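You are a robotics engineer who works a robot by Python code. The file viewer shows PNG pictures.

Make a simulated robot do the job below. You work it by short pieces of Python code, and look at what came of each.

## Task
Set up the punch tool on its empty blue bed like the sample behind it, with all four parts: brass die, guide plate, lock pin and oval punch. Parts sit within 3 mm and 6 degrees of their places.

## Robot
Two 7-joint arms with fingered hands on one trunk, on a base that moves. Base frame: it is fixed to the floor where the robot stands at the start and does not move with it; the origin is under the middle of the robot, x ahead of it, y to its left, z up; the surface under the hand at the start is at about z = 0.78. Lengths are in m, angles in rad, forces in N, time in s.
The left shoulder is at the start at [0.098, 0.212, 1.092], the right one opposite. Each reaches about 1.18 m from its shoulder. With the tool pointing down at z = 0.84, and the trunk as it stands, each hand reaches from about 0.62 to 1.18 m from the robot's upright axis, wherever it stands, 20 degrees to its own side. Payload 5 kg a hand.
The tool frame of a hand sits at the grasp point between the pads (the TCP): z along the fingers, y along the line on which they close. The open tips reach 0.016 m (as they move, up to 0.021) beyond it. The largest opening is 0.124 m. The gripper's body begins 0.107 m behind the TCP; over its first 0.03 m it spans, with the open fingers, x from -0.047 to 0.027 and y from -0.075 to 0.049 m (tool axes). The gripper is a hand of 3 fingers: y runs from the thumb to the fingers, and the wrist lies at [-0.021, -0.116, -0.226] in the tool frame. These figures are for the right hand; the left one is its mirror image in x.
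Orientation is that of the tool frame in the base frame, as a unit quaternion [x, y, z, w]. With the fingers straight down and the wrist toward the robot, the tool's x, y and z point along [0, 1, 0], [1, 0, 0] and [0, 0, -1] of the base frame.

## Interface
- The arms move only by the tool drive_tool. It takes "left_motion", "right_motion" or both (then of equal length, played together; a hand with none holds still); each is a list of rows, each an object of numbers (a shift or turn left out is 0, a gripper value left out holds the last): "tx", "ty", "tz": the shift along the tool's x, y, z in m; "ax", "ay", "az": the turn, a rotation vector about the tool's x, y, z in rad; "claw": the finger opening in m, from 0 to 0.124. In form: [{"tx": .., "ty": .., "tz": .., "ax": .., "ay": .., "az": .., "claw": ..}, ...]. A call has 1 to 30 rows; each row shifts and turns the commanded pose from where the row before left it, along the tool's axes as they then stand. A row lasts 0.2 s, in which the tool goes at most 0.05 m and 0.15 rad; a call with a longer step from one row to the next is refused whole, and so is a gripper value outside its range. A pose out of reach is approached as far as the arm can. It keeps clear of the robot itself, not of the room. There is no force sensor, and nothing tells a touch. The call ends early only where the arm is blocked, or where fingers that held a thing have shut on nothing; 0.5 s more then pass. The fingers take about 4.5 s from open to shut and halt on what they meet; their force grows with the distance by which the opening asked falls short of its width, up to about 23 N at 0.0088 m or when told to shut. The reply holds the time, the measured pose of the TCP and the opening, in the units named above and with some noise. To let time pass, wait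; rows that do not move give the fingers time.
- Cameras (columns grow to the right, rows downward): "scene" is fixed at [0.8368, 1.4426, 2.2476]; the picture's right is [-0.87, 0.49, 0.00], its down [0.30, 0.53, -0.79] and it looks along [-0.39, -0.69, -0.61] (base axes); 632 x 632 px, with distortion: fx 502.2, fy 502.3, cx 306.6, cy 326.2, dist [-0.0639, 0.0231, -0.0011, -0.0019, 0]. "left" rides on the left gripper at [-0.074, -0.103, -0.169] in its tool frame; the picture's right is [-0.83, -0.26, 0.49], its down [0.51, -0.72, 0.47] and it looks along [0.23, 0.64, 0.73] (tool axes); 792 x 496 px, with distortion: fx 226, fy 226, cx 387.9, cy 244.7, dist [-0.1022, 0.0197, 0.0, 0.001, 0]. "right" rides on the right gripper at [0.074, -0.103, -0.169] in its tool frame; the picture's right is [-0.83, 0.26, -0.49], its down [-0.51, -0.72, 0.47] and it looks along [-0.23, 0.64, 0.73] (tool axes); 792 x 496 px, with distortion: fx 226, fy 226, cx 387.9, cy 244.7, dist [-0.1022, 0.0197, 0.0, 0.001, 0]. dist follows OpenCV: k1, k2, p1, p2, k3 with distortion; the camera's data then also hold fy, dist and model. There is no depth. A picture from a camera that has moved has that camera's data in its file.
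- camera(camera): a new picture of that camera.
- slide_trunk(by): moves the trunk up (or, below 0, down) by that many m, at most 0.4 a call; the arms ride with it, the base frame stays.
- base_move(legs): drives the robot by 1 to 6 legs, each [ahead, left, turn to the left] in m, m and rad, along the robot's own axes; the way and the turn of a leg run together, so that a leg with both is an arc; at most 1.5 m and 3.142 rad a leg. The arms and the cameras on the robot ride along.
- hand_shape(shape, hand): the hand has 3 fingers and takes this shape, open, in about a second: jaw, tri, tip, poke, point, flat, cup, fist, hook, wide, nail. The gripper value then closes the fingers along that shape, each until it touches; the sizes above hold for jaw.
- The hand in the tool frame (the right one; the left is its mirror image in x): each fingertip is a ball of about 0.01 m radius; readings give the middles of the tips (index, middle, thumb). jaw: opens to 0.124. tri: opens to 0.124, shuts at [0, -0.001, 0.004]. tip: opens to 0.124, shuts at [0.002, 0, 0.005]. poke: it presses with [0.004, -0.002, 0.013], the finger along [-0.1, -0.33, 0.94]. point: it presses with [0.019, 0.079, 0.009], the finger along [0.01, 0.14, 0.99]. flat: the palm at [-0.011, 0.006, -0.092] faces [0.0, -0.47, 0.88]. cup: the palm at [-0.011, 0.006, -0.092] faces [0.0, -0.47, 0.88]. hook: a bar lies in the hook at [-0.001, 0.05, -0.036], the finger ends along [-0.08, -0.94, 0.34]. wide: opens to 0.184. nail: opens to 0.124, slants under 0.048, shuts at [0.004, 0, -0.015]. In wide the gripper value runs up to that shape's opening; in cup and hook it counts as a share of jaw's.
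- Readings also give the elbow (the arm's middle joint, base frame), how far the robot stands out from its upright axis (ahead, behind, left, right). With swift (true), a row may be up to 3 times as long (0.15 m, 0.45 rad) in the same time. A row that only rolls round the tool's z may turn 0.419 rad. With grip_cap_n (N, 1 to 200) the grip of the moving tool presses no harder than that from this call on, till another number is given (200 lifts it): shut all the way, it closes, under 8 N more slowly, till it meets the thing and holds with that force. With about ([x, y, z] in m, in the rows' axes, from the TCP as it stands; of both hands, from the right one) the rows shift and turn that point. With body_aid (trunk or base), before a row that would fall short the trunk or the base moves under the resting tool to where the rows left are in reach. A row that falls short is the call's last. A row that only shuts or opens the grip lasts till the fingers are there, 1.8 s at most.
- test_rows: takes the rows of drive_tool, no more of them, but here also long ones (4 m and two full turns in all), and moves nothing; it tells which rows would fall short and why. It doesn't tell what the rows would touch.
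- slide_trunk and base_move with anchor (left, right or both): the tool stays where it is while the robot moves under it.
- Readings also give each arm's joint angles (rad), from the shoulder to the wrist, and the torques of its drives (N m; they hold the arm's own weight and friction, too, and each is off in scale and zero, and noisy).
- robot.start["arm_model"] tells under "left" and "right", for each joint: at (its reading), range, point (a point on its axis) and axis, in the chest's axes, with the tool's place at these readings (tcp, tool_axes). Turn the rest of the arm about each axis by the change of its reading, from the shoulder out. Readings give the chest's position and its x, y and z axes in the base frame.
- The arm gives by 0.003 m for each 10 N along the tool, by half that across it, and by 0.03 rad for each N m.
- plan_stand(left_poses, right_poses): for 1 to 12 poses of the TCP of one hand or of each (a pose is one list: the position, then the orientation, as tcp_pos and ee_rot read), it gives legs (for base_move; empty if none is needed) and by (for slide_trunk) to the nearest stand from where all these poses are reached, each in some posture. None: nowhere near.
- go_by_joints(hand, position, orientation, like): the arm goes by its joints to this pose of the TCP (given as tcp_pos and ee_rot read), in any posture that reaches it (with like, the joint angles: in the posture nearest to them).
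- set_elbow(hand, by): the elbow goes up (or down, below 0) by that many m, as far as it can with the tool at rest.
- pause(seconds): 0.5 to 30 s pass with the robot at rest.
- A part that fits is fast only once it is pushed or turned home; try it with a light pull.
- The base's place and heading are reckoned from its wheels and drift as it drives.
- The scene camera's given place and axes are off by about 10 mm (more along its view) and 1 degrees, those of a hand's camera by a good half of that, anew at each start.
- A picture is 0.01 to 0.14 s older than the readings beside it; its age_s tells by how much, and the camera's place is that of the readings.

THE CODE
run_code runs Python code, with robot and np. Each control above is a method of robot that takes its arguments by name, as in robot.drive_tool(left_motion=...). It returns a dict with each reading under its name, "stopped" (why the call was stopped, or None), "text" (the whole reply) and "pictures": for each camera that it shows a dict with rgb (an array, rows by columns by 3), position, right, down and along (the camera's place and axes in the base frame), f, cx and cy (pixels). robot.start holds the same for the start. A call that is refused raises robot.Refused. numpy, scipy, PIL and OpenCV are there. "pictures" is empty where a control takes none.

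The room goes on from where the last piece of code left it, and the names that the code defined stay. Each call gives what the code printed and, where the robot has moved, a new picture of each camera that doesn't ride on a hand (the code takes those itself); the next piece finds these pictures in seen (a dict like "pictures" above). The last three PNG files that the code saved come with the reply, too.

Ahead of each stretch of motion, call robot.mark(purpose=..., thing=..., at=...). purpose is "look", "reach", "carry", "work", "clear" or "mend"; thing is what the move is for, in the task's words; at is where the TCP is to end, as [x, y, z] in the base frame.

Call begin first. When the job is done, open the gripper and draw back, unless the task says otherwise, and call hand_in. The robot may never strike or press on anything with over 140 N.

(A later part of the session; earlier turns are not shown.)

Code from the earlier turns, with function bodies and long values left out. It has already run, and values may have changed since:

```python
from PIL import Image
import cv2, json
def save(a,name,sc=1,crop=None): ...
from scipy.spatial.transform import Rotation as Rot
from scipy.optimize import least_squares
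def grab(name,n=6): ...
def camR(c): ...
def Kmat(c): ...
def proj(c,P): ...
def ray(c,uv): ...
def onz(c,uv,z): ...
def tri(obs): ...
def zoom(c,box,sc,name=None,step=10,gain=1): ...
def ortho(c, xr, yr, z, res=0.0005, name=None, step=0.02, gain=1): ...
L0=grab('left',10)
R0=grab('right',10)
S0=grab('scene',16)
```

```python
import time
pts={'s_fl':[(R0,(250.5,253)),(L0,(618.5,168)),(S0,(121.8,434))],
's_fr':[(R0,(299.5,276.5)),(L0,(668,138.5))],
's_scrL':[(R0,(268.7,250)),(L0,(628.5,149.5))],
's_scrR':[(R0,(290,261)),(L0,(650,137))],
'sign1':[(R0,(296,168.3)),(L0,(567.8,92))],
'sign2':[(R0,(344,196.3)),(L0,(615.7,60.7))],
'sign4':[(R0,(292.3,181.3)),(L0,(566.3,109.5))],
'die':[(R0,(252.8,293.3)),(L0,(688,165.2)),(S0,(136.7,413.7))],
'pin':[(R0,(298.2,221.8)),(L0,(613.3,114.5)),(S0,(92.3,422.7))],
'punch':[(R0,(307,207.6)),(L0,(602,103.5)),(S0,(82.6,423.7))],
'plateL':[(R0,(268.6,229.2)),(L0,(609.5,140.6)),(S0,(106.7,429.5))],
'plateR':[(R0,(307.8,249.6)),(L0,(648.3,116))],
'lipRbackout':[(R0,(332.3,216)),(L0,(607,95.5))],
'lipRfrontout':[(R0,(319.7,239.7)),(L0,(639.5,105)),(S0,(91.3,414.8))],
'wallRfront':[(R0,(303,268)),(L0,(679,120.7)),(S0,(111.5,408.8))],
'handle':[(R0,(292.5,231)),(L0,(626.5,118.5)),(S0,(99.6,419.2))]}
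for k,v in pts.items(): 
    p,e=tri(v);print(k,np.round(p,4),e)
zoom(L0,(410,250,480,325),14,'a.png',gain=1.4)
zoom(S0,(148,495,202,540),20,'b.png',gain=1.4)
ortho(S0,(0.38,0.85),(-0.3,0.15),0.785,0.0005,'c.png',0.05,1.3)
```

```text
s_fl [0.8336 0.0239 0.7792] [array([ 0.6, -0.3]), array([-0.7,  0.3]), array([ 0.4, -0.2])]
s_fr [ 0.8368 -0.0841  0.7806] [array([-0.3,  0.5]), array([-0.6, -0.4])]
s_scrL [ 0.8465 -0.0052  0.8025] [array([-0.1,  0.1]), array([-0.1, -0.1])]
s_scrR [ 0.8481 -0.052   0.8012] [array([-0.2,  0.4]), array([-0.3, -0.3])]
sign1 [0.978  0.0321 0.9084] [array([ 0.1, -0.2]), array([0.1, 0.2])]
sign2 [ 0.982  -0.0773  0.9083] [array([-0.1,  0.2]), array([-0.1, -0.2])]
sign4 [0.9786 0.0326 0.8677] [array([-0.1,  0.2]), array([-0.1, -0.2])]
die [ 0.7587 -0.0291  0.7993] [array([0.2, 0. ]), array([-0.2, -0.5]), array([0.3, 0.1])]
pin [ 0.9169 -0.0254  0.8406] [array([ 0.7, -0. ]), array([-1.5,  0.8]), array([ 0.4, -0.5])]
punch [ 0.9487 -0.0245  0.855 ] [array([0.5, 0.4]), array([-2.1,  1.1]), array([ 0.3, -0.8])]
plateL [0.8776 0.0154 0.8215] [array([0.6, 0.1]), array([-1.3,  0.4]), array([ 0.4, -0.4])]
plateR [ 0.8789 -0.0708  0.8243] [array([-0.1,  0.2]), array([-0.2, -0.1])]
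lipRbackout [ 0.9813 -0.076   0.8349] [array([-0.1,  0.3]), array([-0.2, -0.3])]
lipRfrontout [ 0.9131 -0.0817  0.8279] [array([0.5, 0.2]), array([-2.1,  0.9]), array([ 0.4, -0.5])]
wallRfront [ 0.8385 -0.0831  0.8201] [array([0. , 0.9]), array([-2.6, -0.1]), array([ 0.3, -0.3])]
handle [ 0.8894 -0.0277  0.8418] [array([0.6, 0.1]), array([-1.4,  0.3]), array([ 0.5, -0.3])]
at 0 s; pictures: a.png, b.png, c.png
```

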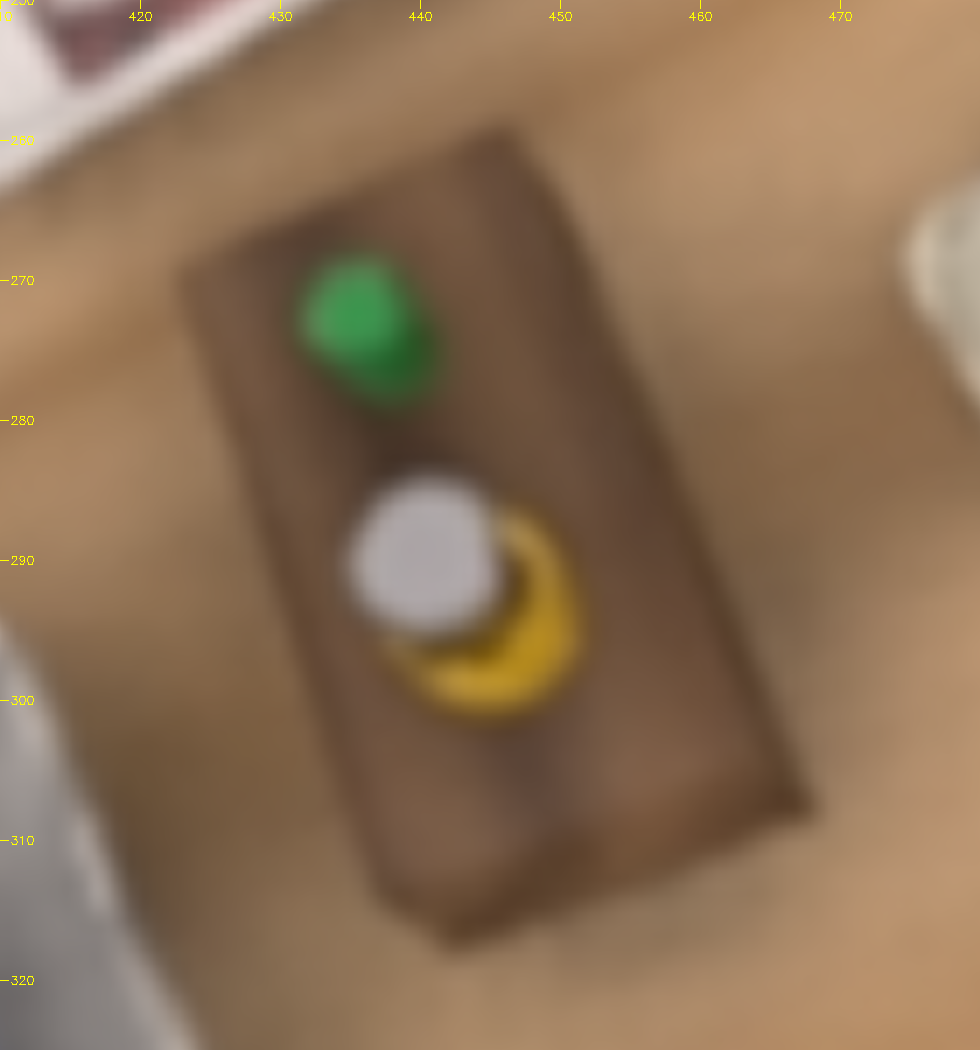

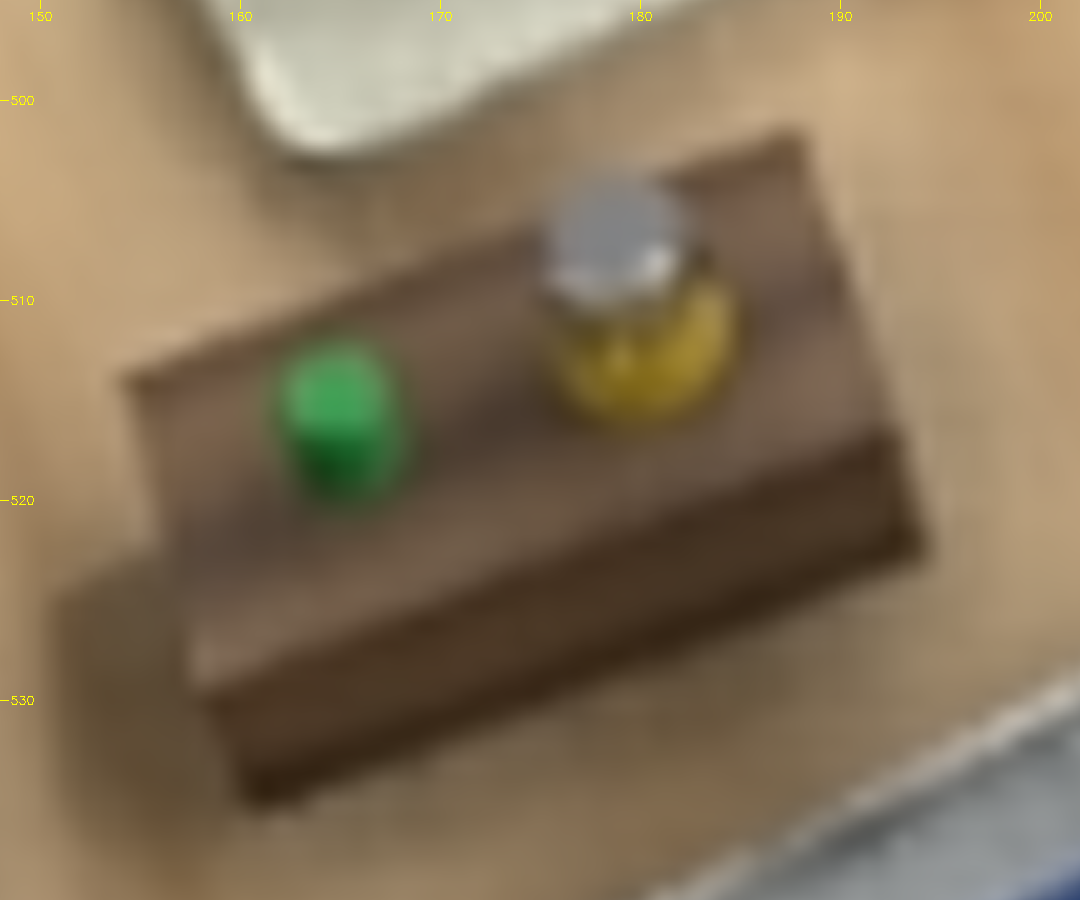

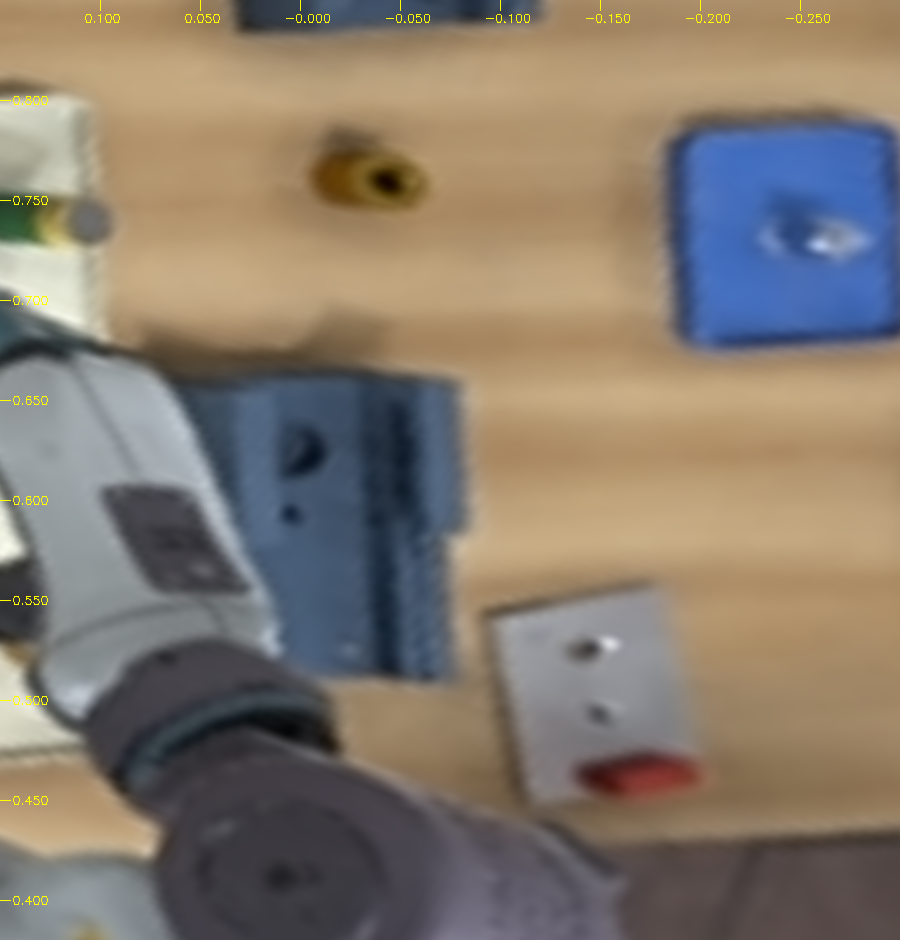

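```python
print(tri([(L0,(435,272.3)),(S0,(164.7,514.7))]))
print(tri([(L0,(440.3,289.6)),(S0,(178.8,506.8))]))
print(tri([(L0,(422.3,269)),(S0,(157.8,530))]),tri([(L0,(446,259)),(S0,(153.5,513.7))]),tri([(L0,(442.5,318)),(S0,(194.7,523))]))
RD=np.array([[0,1,0],[1,0,0],[0,0,-1.]]).T
def Rz(a): return Rot.from_euler('z',a,degrees=True).as_matrix()
def Rdown(yaw=0,pitch=0): return Rz(yaw)@RD@Rot.from_euler('x',pitch,degrees=True).as_matrix()
def Q(R): return list(Rot.from_matrix(R).as_quat())
def pose(p,yaw=0): return [float(v) for v in list(p)+Q(Rdown(yaw))]
rp=[pose((0.759,-0.029,0.795),-30),pose((0.628,0.018,0.81),2),pose((0.461,-0.155,0.795),10),pose((0.461,-0.155,0.89),10),pose((0.485,0.012,0.86),2),pose((0.565,0.015,0.835),2)]
lp=[pose((0.80,0.47,0.83),0),pose((0.80,0.47,0.96),0),pose((0.755,0.47,0.84),0),pose((0.594,0.017,0.83),0),pose((0.594,0.017,0.92),0),pose((0.628,0.018,0.85),0)]
print(robot.plan_stand(left_poses=lp,right_poses=rp))
print(robot.plan_stand(right_poses=rp))
print(robot.plan_stand(left_poses=lp))
ortho(R0,(0.72,0.80),(-0.07,0.01),0.801,0.0001,'a.png',0.01,1.3)
```

```text
(array([0.79880253, 0.47136188, 0.83832081]), [array([-0.1,  1.6]), array([-1. , -0.3])])
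(array([0.75235837, 0.47503754, 0.851694  ]), [array([-0. ,  1.9]), array([-1.1, -0.2])])
(array([0.83339133, 0.4973509 , 0.81693492]), [array([-0.1,  1.7]), array([-1.2, -0.4])]) (array([0.82710819, 0.43839897, 0.81861107]), [array([-0.1,  0.7]), array([-0.5, -0.2])]) (array([0.72347551, 0.50751238, 0.7814639 ]), [array([0.1, 2.3]), array([-1.5, -0.1])])
{'stopped': None, 'text': 'legs: [[-0.075, 0.075, 0.0]]\nby: 0.1', 'legs': [[-0.075, 0.075, 0.0]], 'by': 0.1, 'pictures': {}}
{'stopped': None, 'text': 'legs: [[-0.15, 0.0, 0.0]]\nby: 0.0', 'legs': [[-0.15, 0.0, 0.0]], 'by': 0.0, 'pictures': {}}
{'stopped': None, 'text': 'legs: []\nby: 0.0', 'legs': [], 'by': 0.0, 'pictures': {}}
at 0 s; pictures: scene, a.png
```

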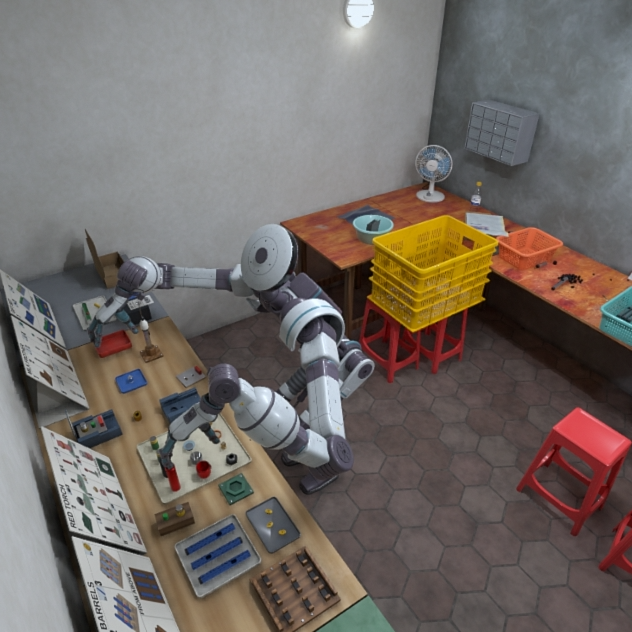

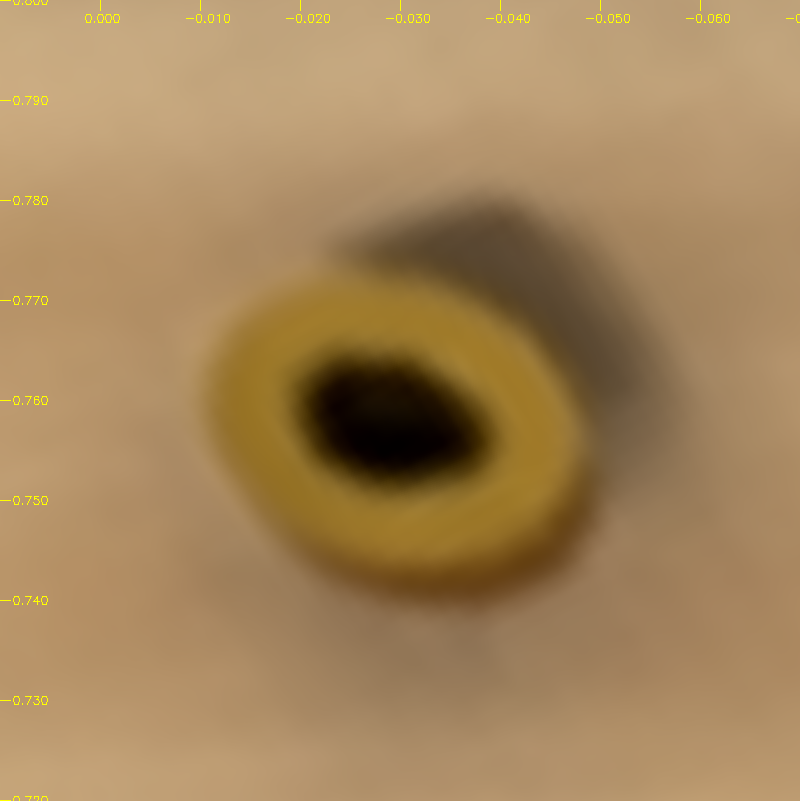

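```python
ST=dict(robot.start)
def cur(h,st=None):
    st=st or ST
    return np.array(st[h+'_tcp_pos'],float),Rot.from_quat(st[h+'_ee_rot']).as_matrix()
def row(p0,R0_,p1,R1,claw=None):
    t=R0_.T@(np.asarray(p1)-p0);a=Rot.from_matrix(R0_.T@R1).as_rotvec()
    r=dict(tx=t[0],ty=t[1],tz=t[2],ax=a[0],ay=a[1],az=a[2])
    if claw is not None:r['claw']=claw
    return {k:float(v) for k,v in r.items()}
def testpath(h,wps,shift=(0,0,0)):
    p,R=cur(h);rows=[]
    for q,Rq in wps:
        q=np.array(q)-shift;rows.append(row(p,R,q,Rq));p,R=q,Rq
    return robot.test_rows(**{h+'_motion':rows})
rw=[((0.759,-0.029,0.795),Rdown(-18)),((0.628,0.018,0.86),Rdown(2)),((0.628,0.018,0.81),Rdown(2)),((0.461,-0.155,0.89),Rdown(10)),((0.461,-0.155,0.795),Rdown(10)),((0.485,0.012,0.87),Rdown(2)),((0.485,0.012,0.83),Rdown(2)),((0.565,0.015,0.835),Rdown(2)),((0.6,-0.15,0.9),Rdown(20))]
lw=[((0.80,0.47,0.83),Rdown(0)),((0.80,0.47,0.96),Rdown(0)),((0.594,0.017,0.96),Rdown(0)),((0.594,0.017,0.83),Rdown(0)),((0.755,0.47,0.84),Rdown(0)),((0.628,0.018,0.85),Rdown(-90)),((0.755,0.47,0.84),Rdown(-60)),((0.8,0.47,0.84),Rdown(-90))]
for sh in [(-0.15,0,0),(-0.15,0.075,0),(-0.2,0.05,0),(-0.2,0.1,0),(-0.24,0.08,0)]:
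    print(sh);print(testpath('right',rw,sh)['text']);print(testpath('left',lw,sh)['text'])
```

```text
(-0.15, 0, 0)
every row is in reach
right fingertips at the last pose, as now bent (base frame): [[0.814, -0.117, 0.897], [0.824, -0.14, 0.896], [0.683, -0.174, 0.899]]
left hand would fall short: row 8 (row 8: the arm is stretched; short by 0.013 m and 0.14 rad; the last pose is in reach with the trunk moved by -0.15 m; with body_aid the robot looks for a place from which the rows are in reach)
left fingertips at the last pose, as now bent (base frame): [[0.94, 0.399, 0.837], [0.965, 0.399, 0.836], [0.949, 0.542, 0.839]]
(-0.15, 0.075, 0)
every row is in reach
right fingertips at the last pose, as now bent (base frame): [[0.814, -0.192, 0.897], [0.824, -0.215, 0.896], [0.683, -0.249, 0.899]]
every row is in reach
left fingertips at the last pose, as now bent (base frame): [[0.94, 0.324, 0.837], [0.965, 0.324, 0.836], [0.949, 0.467, 0.839]]
(-0.2, 0.05, 0)
every row is in reach
right fingertips at the last pose, as now bent (base frame): [[0.864, -0.167, 0.897], [0.874, -0.19, 0.896], [0.733, -0.224, 0.899]]
left hand would fall short: row 8 (row 8: the arm is stretched; short by 0.025 m and 0.297 rad; no clear posture reaches the last pose from here; it does with the base 0.1 m ahead and 0.0 to the left and the trunk moved by -0.15; with body_aid the robot looks for a place from which the rows are in reach)
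left fingertips at the last pose, as now bent (base frame): [[0.99, 0.349, 0.837], [1.015, 0.349, 0.836], [0.999, 0.492, 0.839]]
(-0.2, 0.1, 0)
every row is in reach
right fingertips at the last pose, as now bent (base frame): [[0.864, -0.217, 0.897], [0.874, -0.24, 0.896], [0.733, -0.274, 0.899]]
left hand would fall short: row 8 (row 8: the arm is stretched; short by 0.019 m and 0.209 rad; no clear posture reaches the last pose from here; it does with the base 0.1 m ahead and 0.0 to the left and the trunk moved by -0.15; it does with the tool turned by [0.367, -0.367, 0.0] rad about the base axes; with body_aid the robot looks for a place from which the rows are in reach)
left fingertips at the last pose, as now bent (base frame): [[0.99, 0.299, 0.837], [1.015, 0.299, 0.836], [0.999, 0.442, 0.839]]
(-0.24, 0.08, 0)
every row is in reach
right fingertips at the last pose, as now bent (base frame): [[0.904, -0.197, 0.897], [0.914, -0.22, 0.896], [0.773, -0.254, 0.899]]
left hand would fall short: row 8 (row 8: the arm is stretched; short by 0.037 m and 0.419 rad; no clear posture reaches the last pose from here; it does with the base 0.2 m ahead and 0.0 to the left; with body_aid the robot looks for a place from which the rows are in reach)
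left fingertips at the last pose, as now bent (base frame): [[1.03, 0.319, 0.837], [1.055, 0.319, 0.836], [1.039, 0.462, 0.839]]
at 0 s; pictures: scene
```

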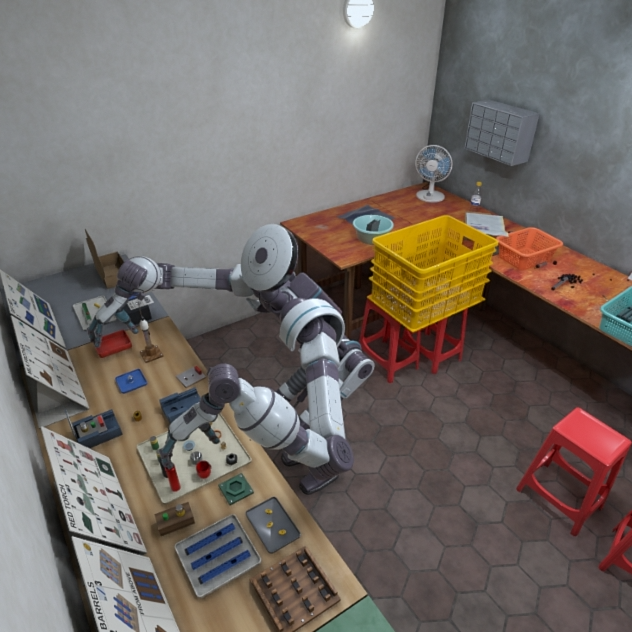

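```python
for uv in [(390,380),(361,350),(420,362),(433,373),(305,490),(345,330)]: print(uv,onz(S0,uv,0))
print('frother white',tri([(S0,(144.3,325)),(R0,(445,478))]))
print('red tube top',tri([(S0,(170,468)),(L0,(503,257))]))
print('black tube top',tri([(R0,(20,181)),(L0,(539,246))]))
zoom(S0,(90,250,210,370),8,'a.png',gain=1.4)
zoom(S0,(230,260,500,520),4,'b.png',step=20,gain=1.6)
```

```text
(390, 380) [-0.78430927 -0.33140416  0.        ]
(361, 350) [-0.79013314 -0.6712322   0.        ]
(420, 362) [-1.06590398 -0.37115374  0.        ]
(433, 373) [-1.07061213 -0.24374052  0.        ]
(305, 490) [0.0938986  0.11290233 0.        ]
(345, 330) [-0.81568489 -0.91391431  0.        ]
frother white (array([ 0.60485965, -0.37928739,  0.94092209]), [array([ 0.3, -0.1]), array([ 0.3, -1.2])])
red tube top (array([0.73297551, 0.35177214, 0.89222987]), [array([-0.7, -0.3]), array([-0.1,  1.4])])
black tube top (array([0.73572837, 0.28476059, 0.85896943]), [array([ 0., -0.]), array([0., 0.])])
at 0 s; pictures: a.png, b.png
```

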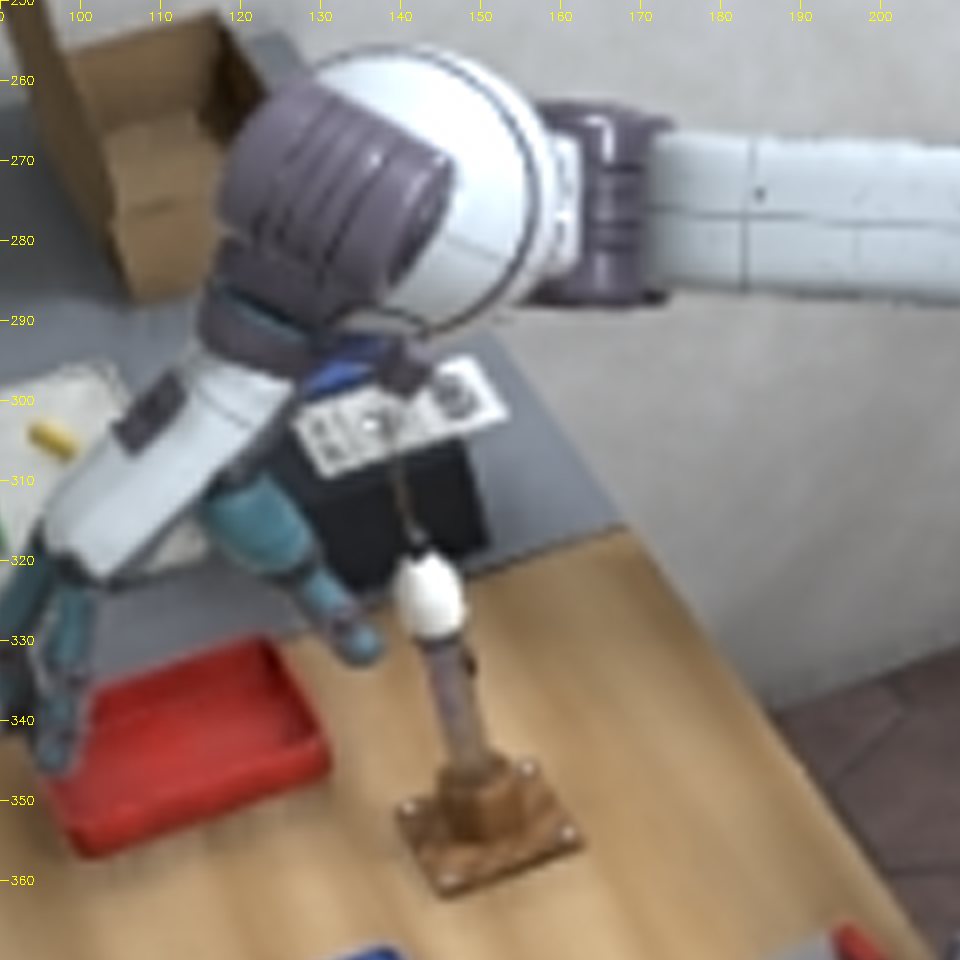

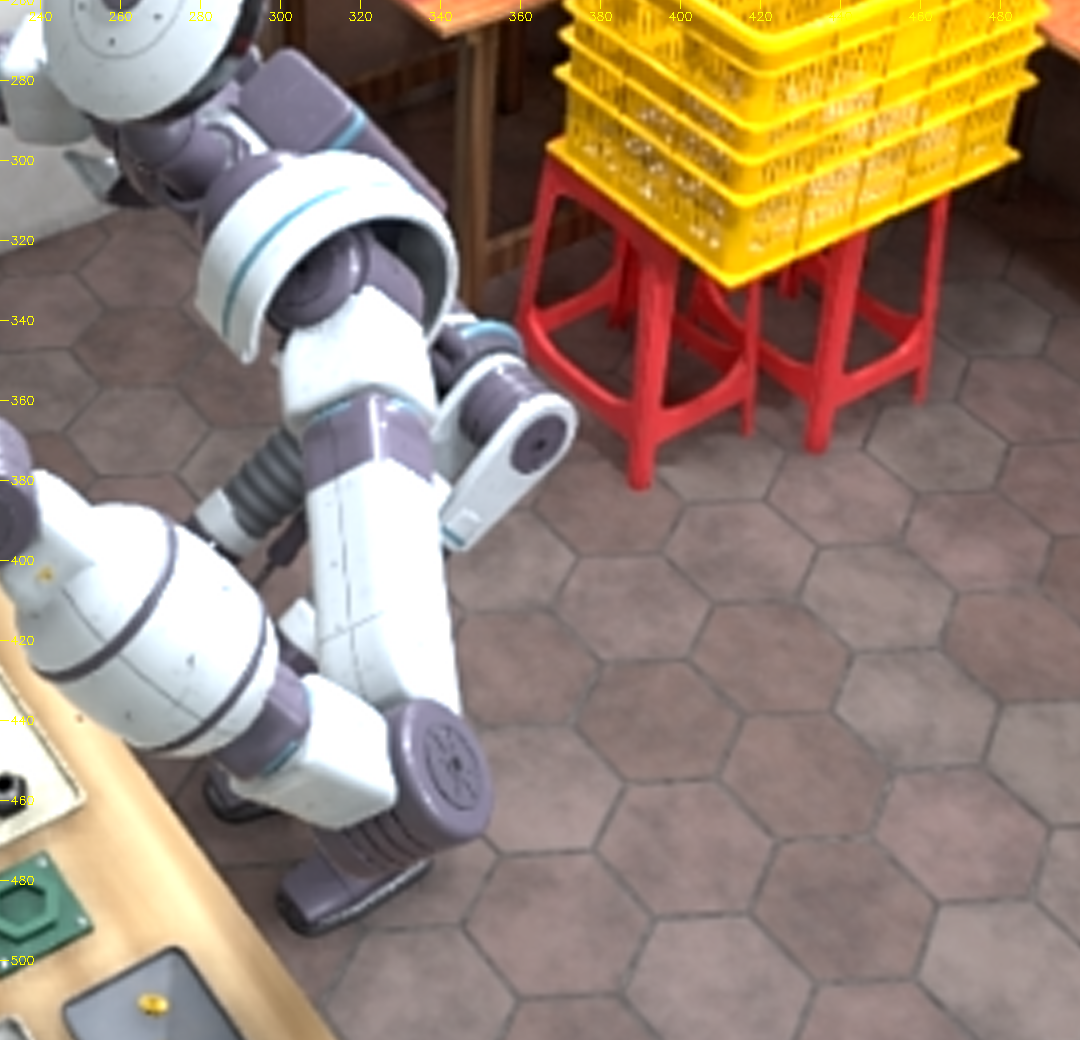

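```python
def upd(r,show=True):
    global ST
    ST={**ST,**{k:v for k,v in r.items() if k!='pictures'}}
    if show:
        print('stopped:',r.get('stopped'),'t',r.get('time_s'))
        for h in ('left','right'):
            p,R=cur(h);e=Rot.from_matrix(R@RD.T).as_rotvec(degrees=True)
            print(h,p,'rot',np.round(e,2),'w',ST[h+'_gripper_width'],'elbow',ST[h+'_elbow'])
    return r
for c,h in ((L0,'left'),(R0,'right')): c['st']=dict(ST)
robot.mark(purpose='reach',thing='brass die',at=[0.558,-0.101,1.077])
r=upd(robot.base_move(legs=[[-0.18,0.07,0]]));print(r['text'])
def G(name,n=10):
    c=grab(name,n);c['st']=dict(ST);return c
L1=G('left');R1=G('right');S1=G('scene',16)
save(L1['rgb'],'l.png',2);save(R1['rgb'],'r.png',2)
```

```text
stopped: None t 2.2
left [0.49   0.5565 1.0904] rot [ 0.    0.   -0.16] w 0.1236 elbow [0.1154, 0.7035, 0.9799]
right [ 0.5558 -0.1015  1.0763] rot [ 0.    0.   -0.16] w 0.1236 elbow [0.2751, -0.4585, 1.0657]
time_s: 2.2
left_tcp_pos: [0.49, 0.5565, 1.0904]
left_ee_rot: [0.708, 0.706, 0.0, 0.0]
left_gripper_width: 0.1236
left_shape: jaw
left_fingertips: [[-0.0093, 0.0705, 0.004], [0.0154, 0.071, 0.0047], [0.0, -0.0726, 0.0019]]
left_joint angles: [1.527, 1.087, -0.12, 1.913, 1.169, -1.864, 0.374]
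left_joint torques: [38.97, 12.86, 11.11, 2.98, -0.38, 0.79, -0.12]
left_elbow: [0.1154, 0.7035, 0.9799]
right_tcp_pos: [0.5558, -0.1015, 1.0763]
right_ee_rot: [0.708, 0.706, 0.0, 0.0]
right_gripper_width: 0.1236
right_shape: jaw
right_fingertips: [[0.0091, 0.0711, 0.0047], [-0.016, 0.0722, 0.0047], [-0.0002, -0.0712, 0.002]]
right_joint angles: [2.059, 0.777, -0.906, 1.979, -2.046, 1.817, -2.183]
right_joint torques: [28.79, -0.44, 26.07, 1.02, -1.53, -0.94, -0.34]
right_elbow: [0.2751, -0.4585, 1.0657]
trunk travel left (down, up): [-0.281, 0.283]
robot x, y, heading: [-0.1846, 0.0687, 0.002]
stands out: [0.835, 0.296, 0.725, 0.62]
chest position: [-0.1, 0.0694, 1.1033]
chest axes: [[0.8098, -0.0013, -0.5867], [0.0017, 1.0, 0.0002], [0.5867, -0.0011, 0.8098]]
at 2 s; pictures: scene, l.png, r.png
```

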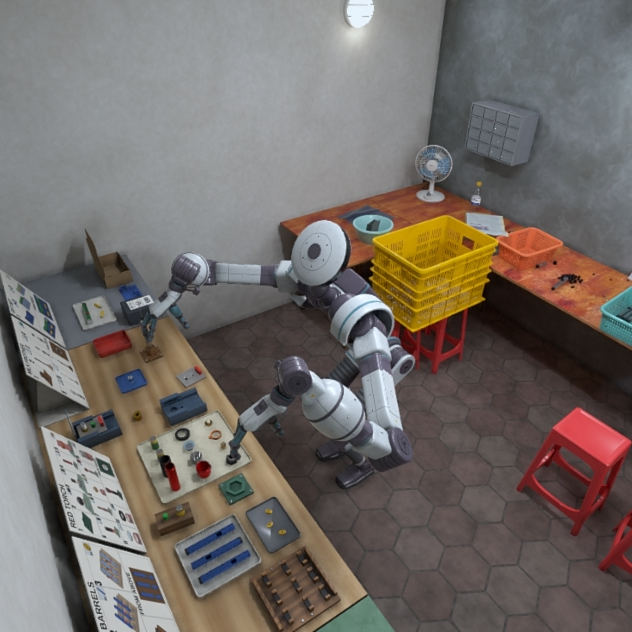

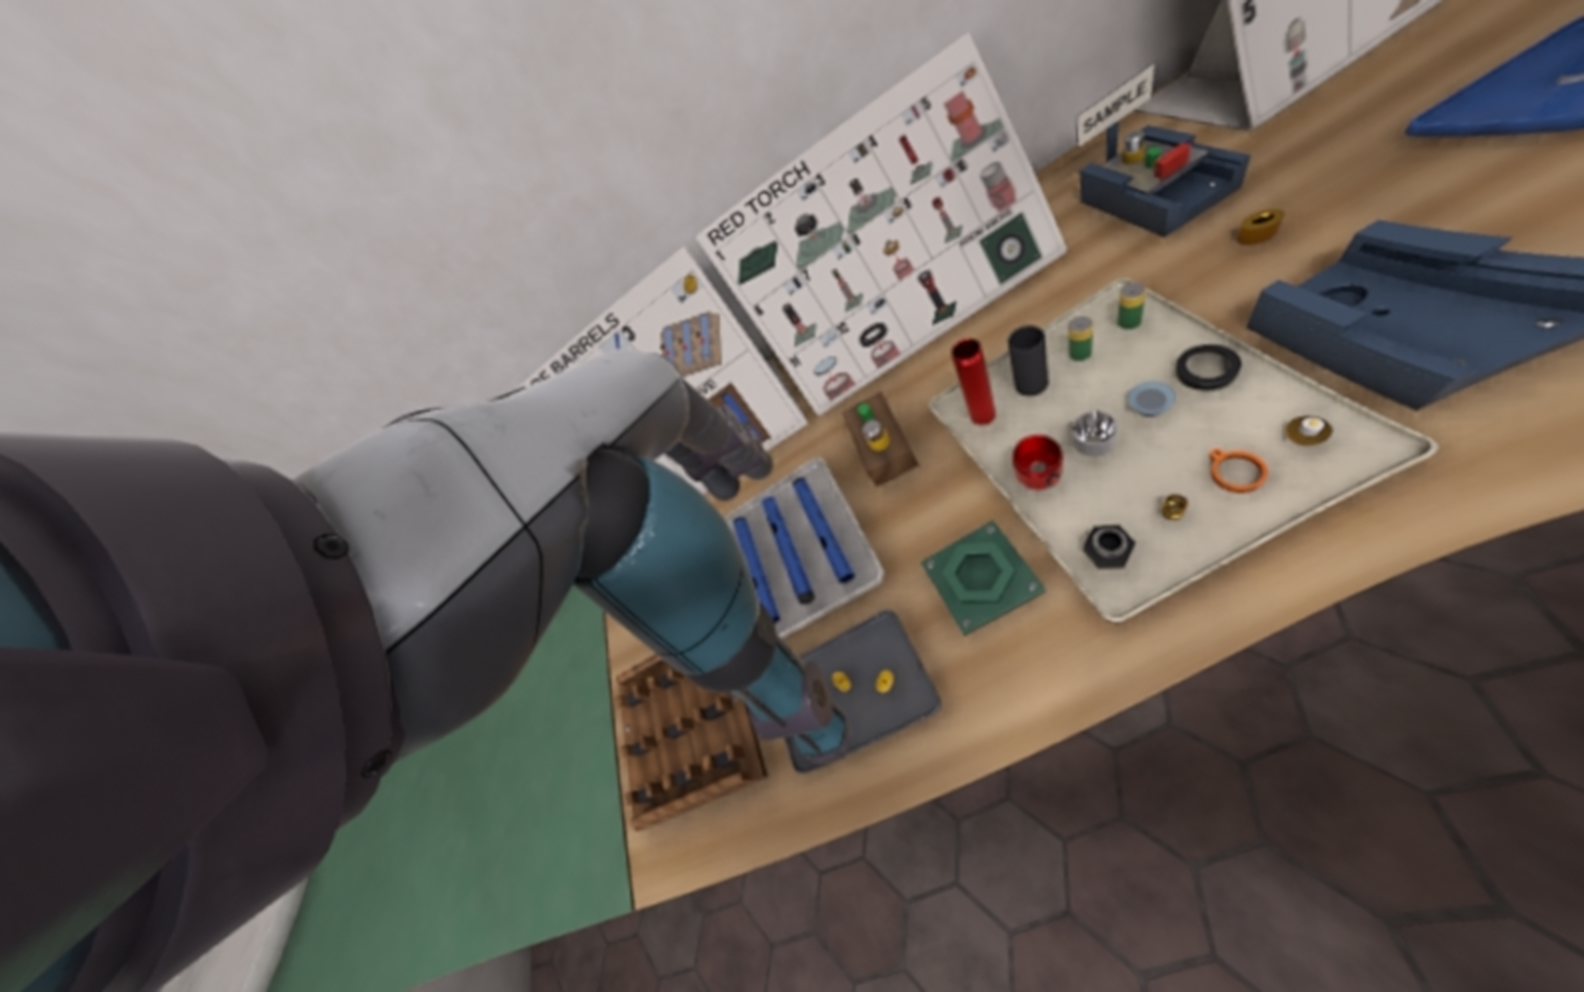

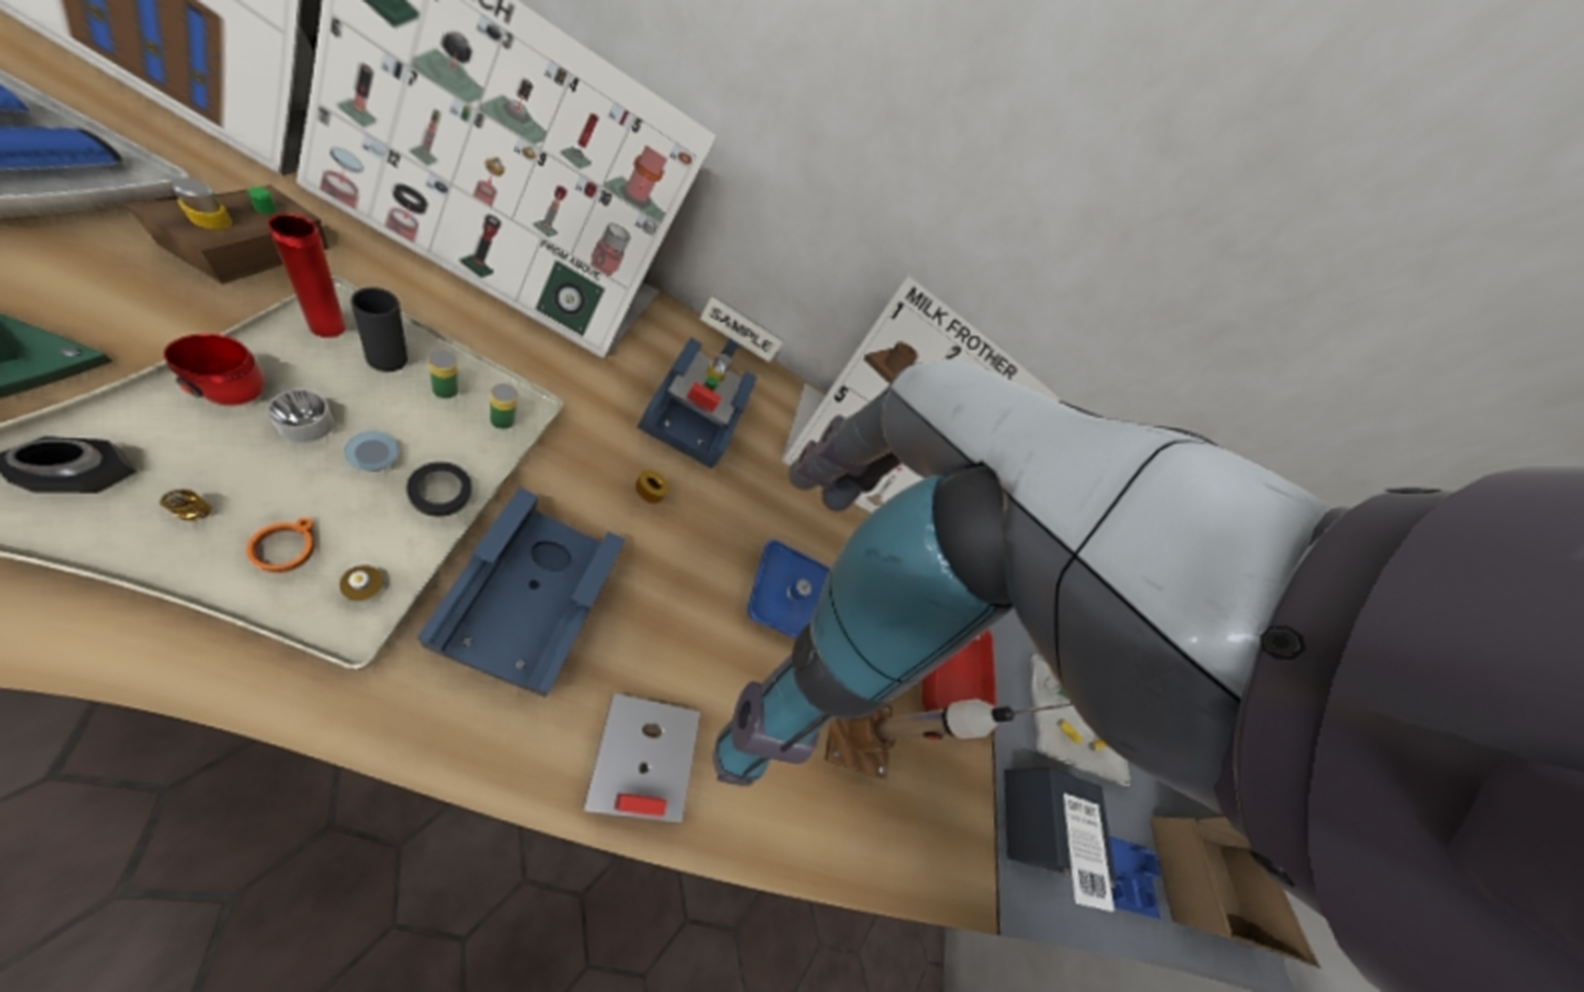

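```python
from scipy.interpolate import PchipInterpolator
from scipy.spatial.transform import Slerp
CMD={h:cur(h) for h in ('left','right')}
def plan(h,wps,step=0.035,astep=0.12,n=None,start=None,ease=True,rnd=0.03):
    # wps: list of (pos,R); polyline with rounded corners, eased
    p0,R0_=start or CMD[h]
    P=[np.array(p0,float)]+[np.array(w[0],float) for w in wps];Rs=[R0_]+[w[1] for w in wps]
    seg=[max(np.linalg.norm(P[i+1]-P[i])/step,Rot.from_matrix(Rs[i].T@Rs[i+1]).magnitude()/astep,1e-6) for i in range(len(wps))]
    s=np.r_[0,np.cumsum(seg)];sl=Slerp(s,Rot.from_matrix(Rs));P=np.array(P)
    lin=lambda u:np.array([np.interp(u,s,P[:,k]) for k in range(3)])
    def pos(u):
        for i in range(1,len(s)-1):
            w=min(rnd/step,seg[i-1]/2,seg[i]/2)
            if w>0 and abs(u-s[i])<w:
                t=(u-s[i]+w)/(2*w);return (1-t)**2*lin(s[i]-w)+2*t*(1-t)*P[i]+t*t*lin(s[i]+w)
        return lin(u)
    if n is None: n=int(np.ceil(s[-1]+(1.0 if ease and s[-1]>1.2 else 0)))
    n=max(n,1);w=np.ones(n)
    if ease and n>2:w[0]=w[-1]=0.5
    us=np.minimum(np.cumsum(w)/w.sum()*s[-1],s[-1])
    return [(pos(u),sl(u).as_matrix()) for u in us]
def torows(h,ps,claw=None):
    p,R=CMD[h];rows=[]
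    for i,(q,Rq) in enumerate(ps):
        c=claw[i] if isinstance(claw,(list,np.ndarray)) else claw
        rows.append(row(p,R,q,Rq,c));p,R=q,Rq
    return rows
def go(h,wps,claw=None,kw={},**k):
    ps=plan(h,wps,**k);rows=torows(h,ps,claw)
    r=robot.drive_tool(**{h+'_motion':rows},**kw);upd(r);CMD[h]=ps[-1]
    p,R=cur(h);print(len(rows),'rows; err mm',np.round((p-CMD[h][0])*1e3,1),'deg',np.round(Rot.from_matrix(R@CMD[h][1].T).as_rotvec(degrees=True),2),'tips',ST[h+'_fingertips'])
    return r
print([robot.camera(camera='right')['pictures']['right']['position'] for _ in range(4)])
robot.mark(purpose='reach',thing='brass die',at=[0.759,-0.029,0.795])
r=go('right',[((0.665,-0.055,0.925),Rdown(-6))],claw=0.075);print(r['text'])
R2=G('right');save(R2['rgb'],'r.png',2)
```

```text
[array([ 0.453 , -0.0273,  1.2464]), array([ 0.453 , -0.0273,  1.2464]), array([ 0.453 , -0.0273,  1.2464]), array([ 0.453 , -0.0273,  1.2464])]
stopped: None t 4.2
left [0.4899 0.5562 1.0904] rot [ 0.    0.   -0.16] w 0.1236 elbow [0.1136, 0.7026, 0.979]
right [ 0.6637 -0.0544  0.9261] rot [ 0.16  0.16 -6.16] w 0.0758 elbow [0.308, -0.4058, 1.0156]
7 rows; err mm [-1.3  0.6  1.1] deg [ 0.17  0.15 -0.16] tips [[0.0084, 0.0466, 0.0045], [-0.0152, 0.0465, 0.0055], [0.001, -0.0479, 0.0046]]
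time_s: 4.2
left_tcp_pos: [0.4899, 0.5562, 1.0904]
left_ee_rot: [0.708, 0.706, 0.0, 0.0]
left_gripper_width: 0.1236
left_shape: jaw
left_fingertips: [[-0.0093, 0.0705, 0.004], [0.0154, 0.071, 0.0047], [0.0, -0.0726, 0.0019]]
left_joint angles: [1.522, 1.087, -0.12, 1.913, 1.168, -1.862, 0.374]
left_joint torques: [37.88, 12.56, 11.09, 3.02, -0.34, 0.89, -0.21]
left_elbow: [0.1136, 0.7026, 0.979]
right_tcp_pos: [0.6637, -0.0544, 0.9261]
right_ee_rot: [0.744, 0.668, 0.0, -0.002]
right_gripper_width: 0.0758
right_shape: jaw
right_fingertips: [[0.0084, 0.0466, 0.0045], [-0.0152, 0.0465, 0.0055], [0.001, -0.0479, 0.0046]]
right_joint angles: [1.96, 0.654, -1.126, 1.763, -2.283, 1.593, -2.096]
right_joint torques: [32.66, 0.49, 28.23, 4.69, -1.6, -0.82, -0.32]
right_elbow: [0.308, -0.4058, 1.0156]
right joints allow a turn about the tool's z of: [5.236, -0.698]
trunk travel left (down, up): [-0.281, 0.283]
robot x, y, heading: [-0.1848, 0.0688, 0.002]
stands out: [0.934, 0.296, 0.725, 0.57]
chest position: [-0.1012, 0.0695, 1.1044]
chest axes: [[0.811, -0.0012, -0.585], [0.0016, 1.0, 0.0002], [0.585, -0.0011, 0.811]]
at 4 s; pictures: scene, r.png
```

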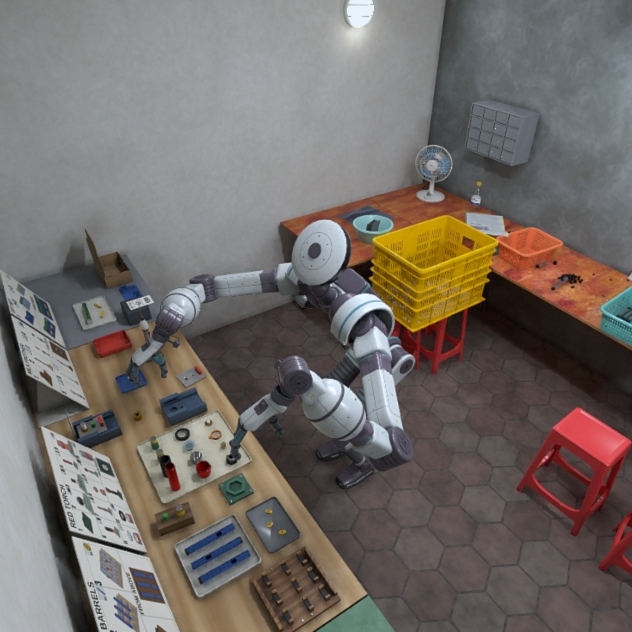

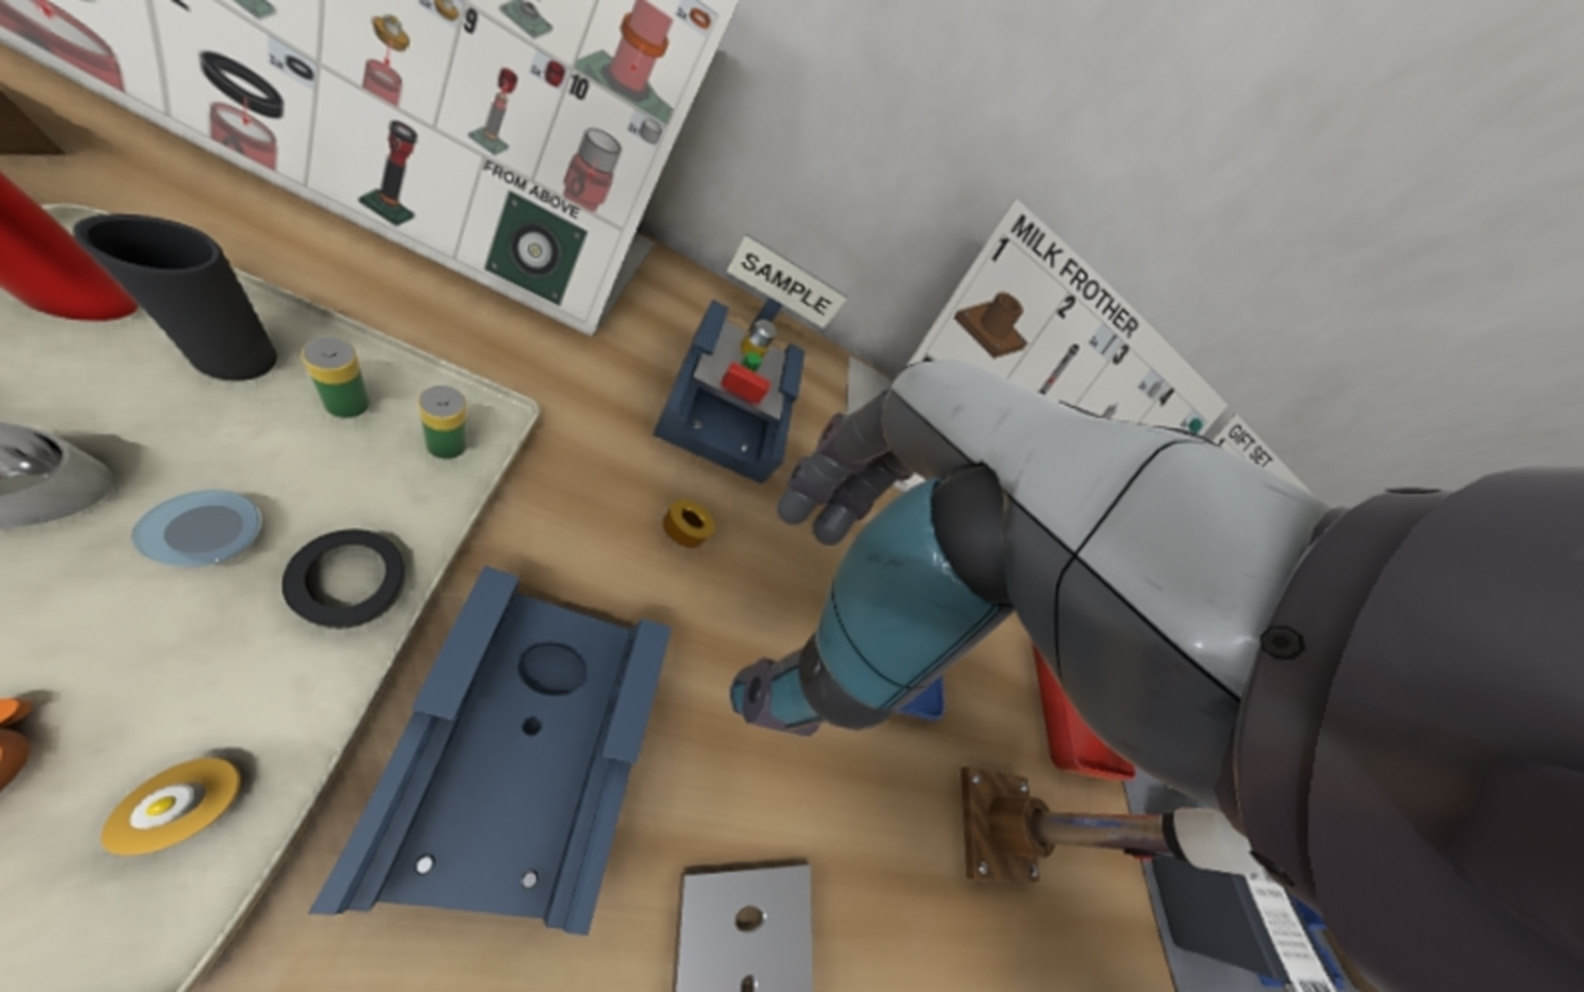

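```python
zoom(R2,(150,240,370,475),5.5,'a.png',gain=1.9)
zoom(R1,(200,225,360,420),6.5,'b.png',gain=1.8)
zoom(L1,(600,90,792,215),7,'c.png',gain=2.2)
```

```text
at 4 s; pictures: a.png, b.png, c.png
```

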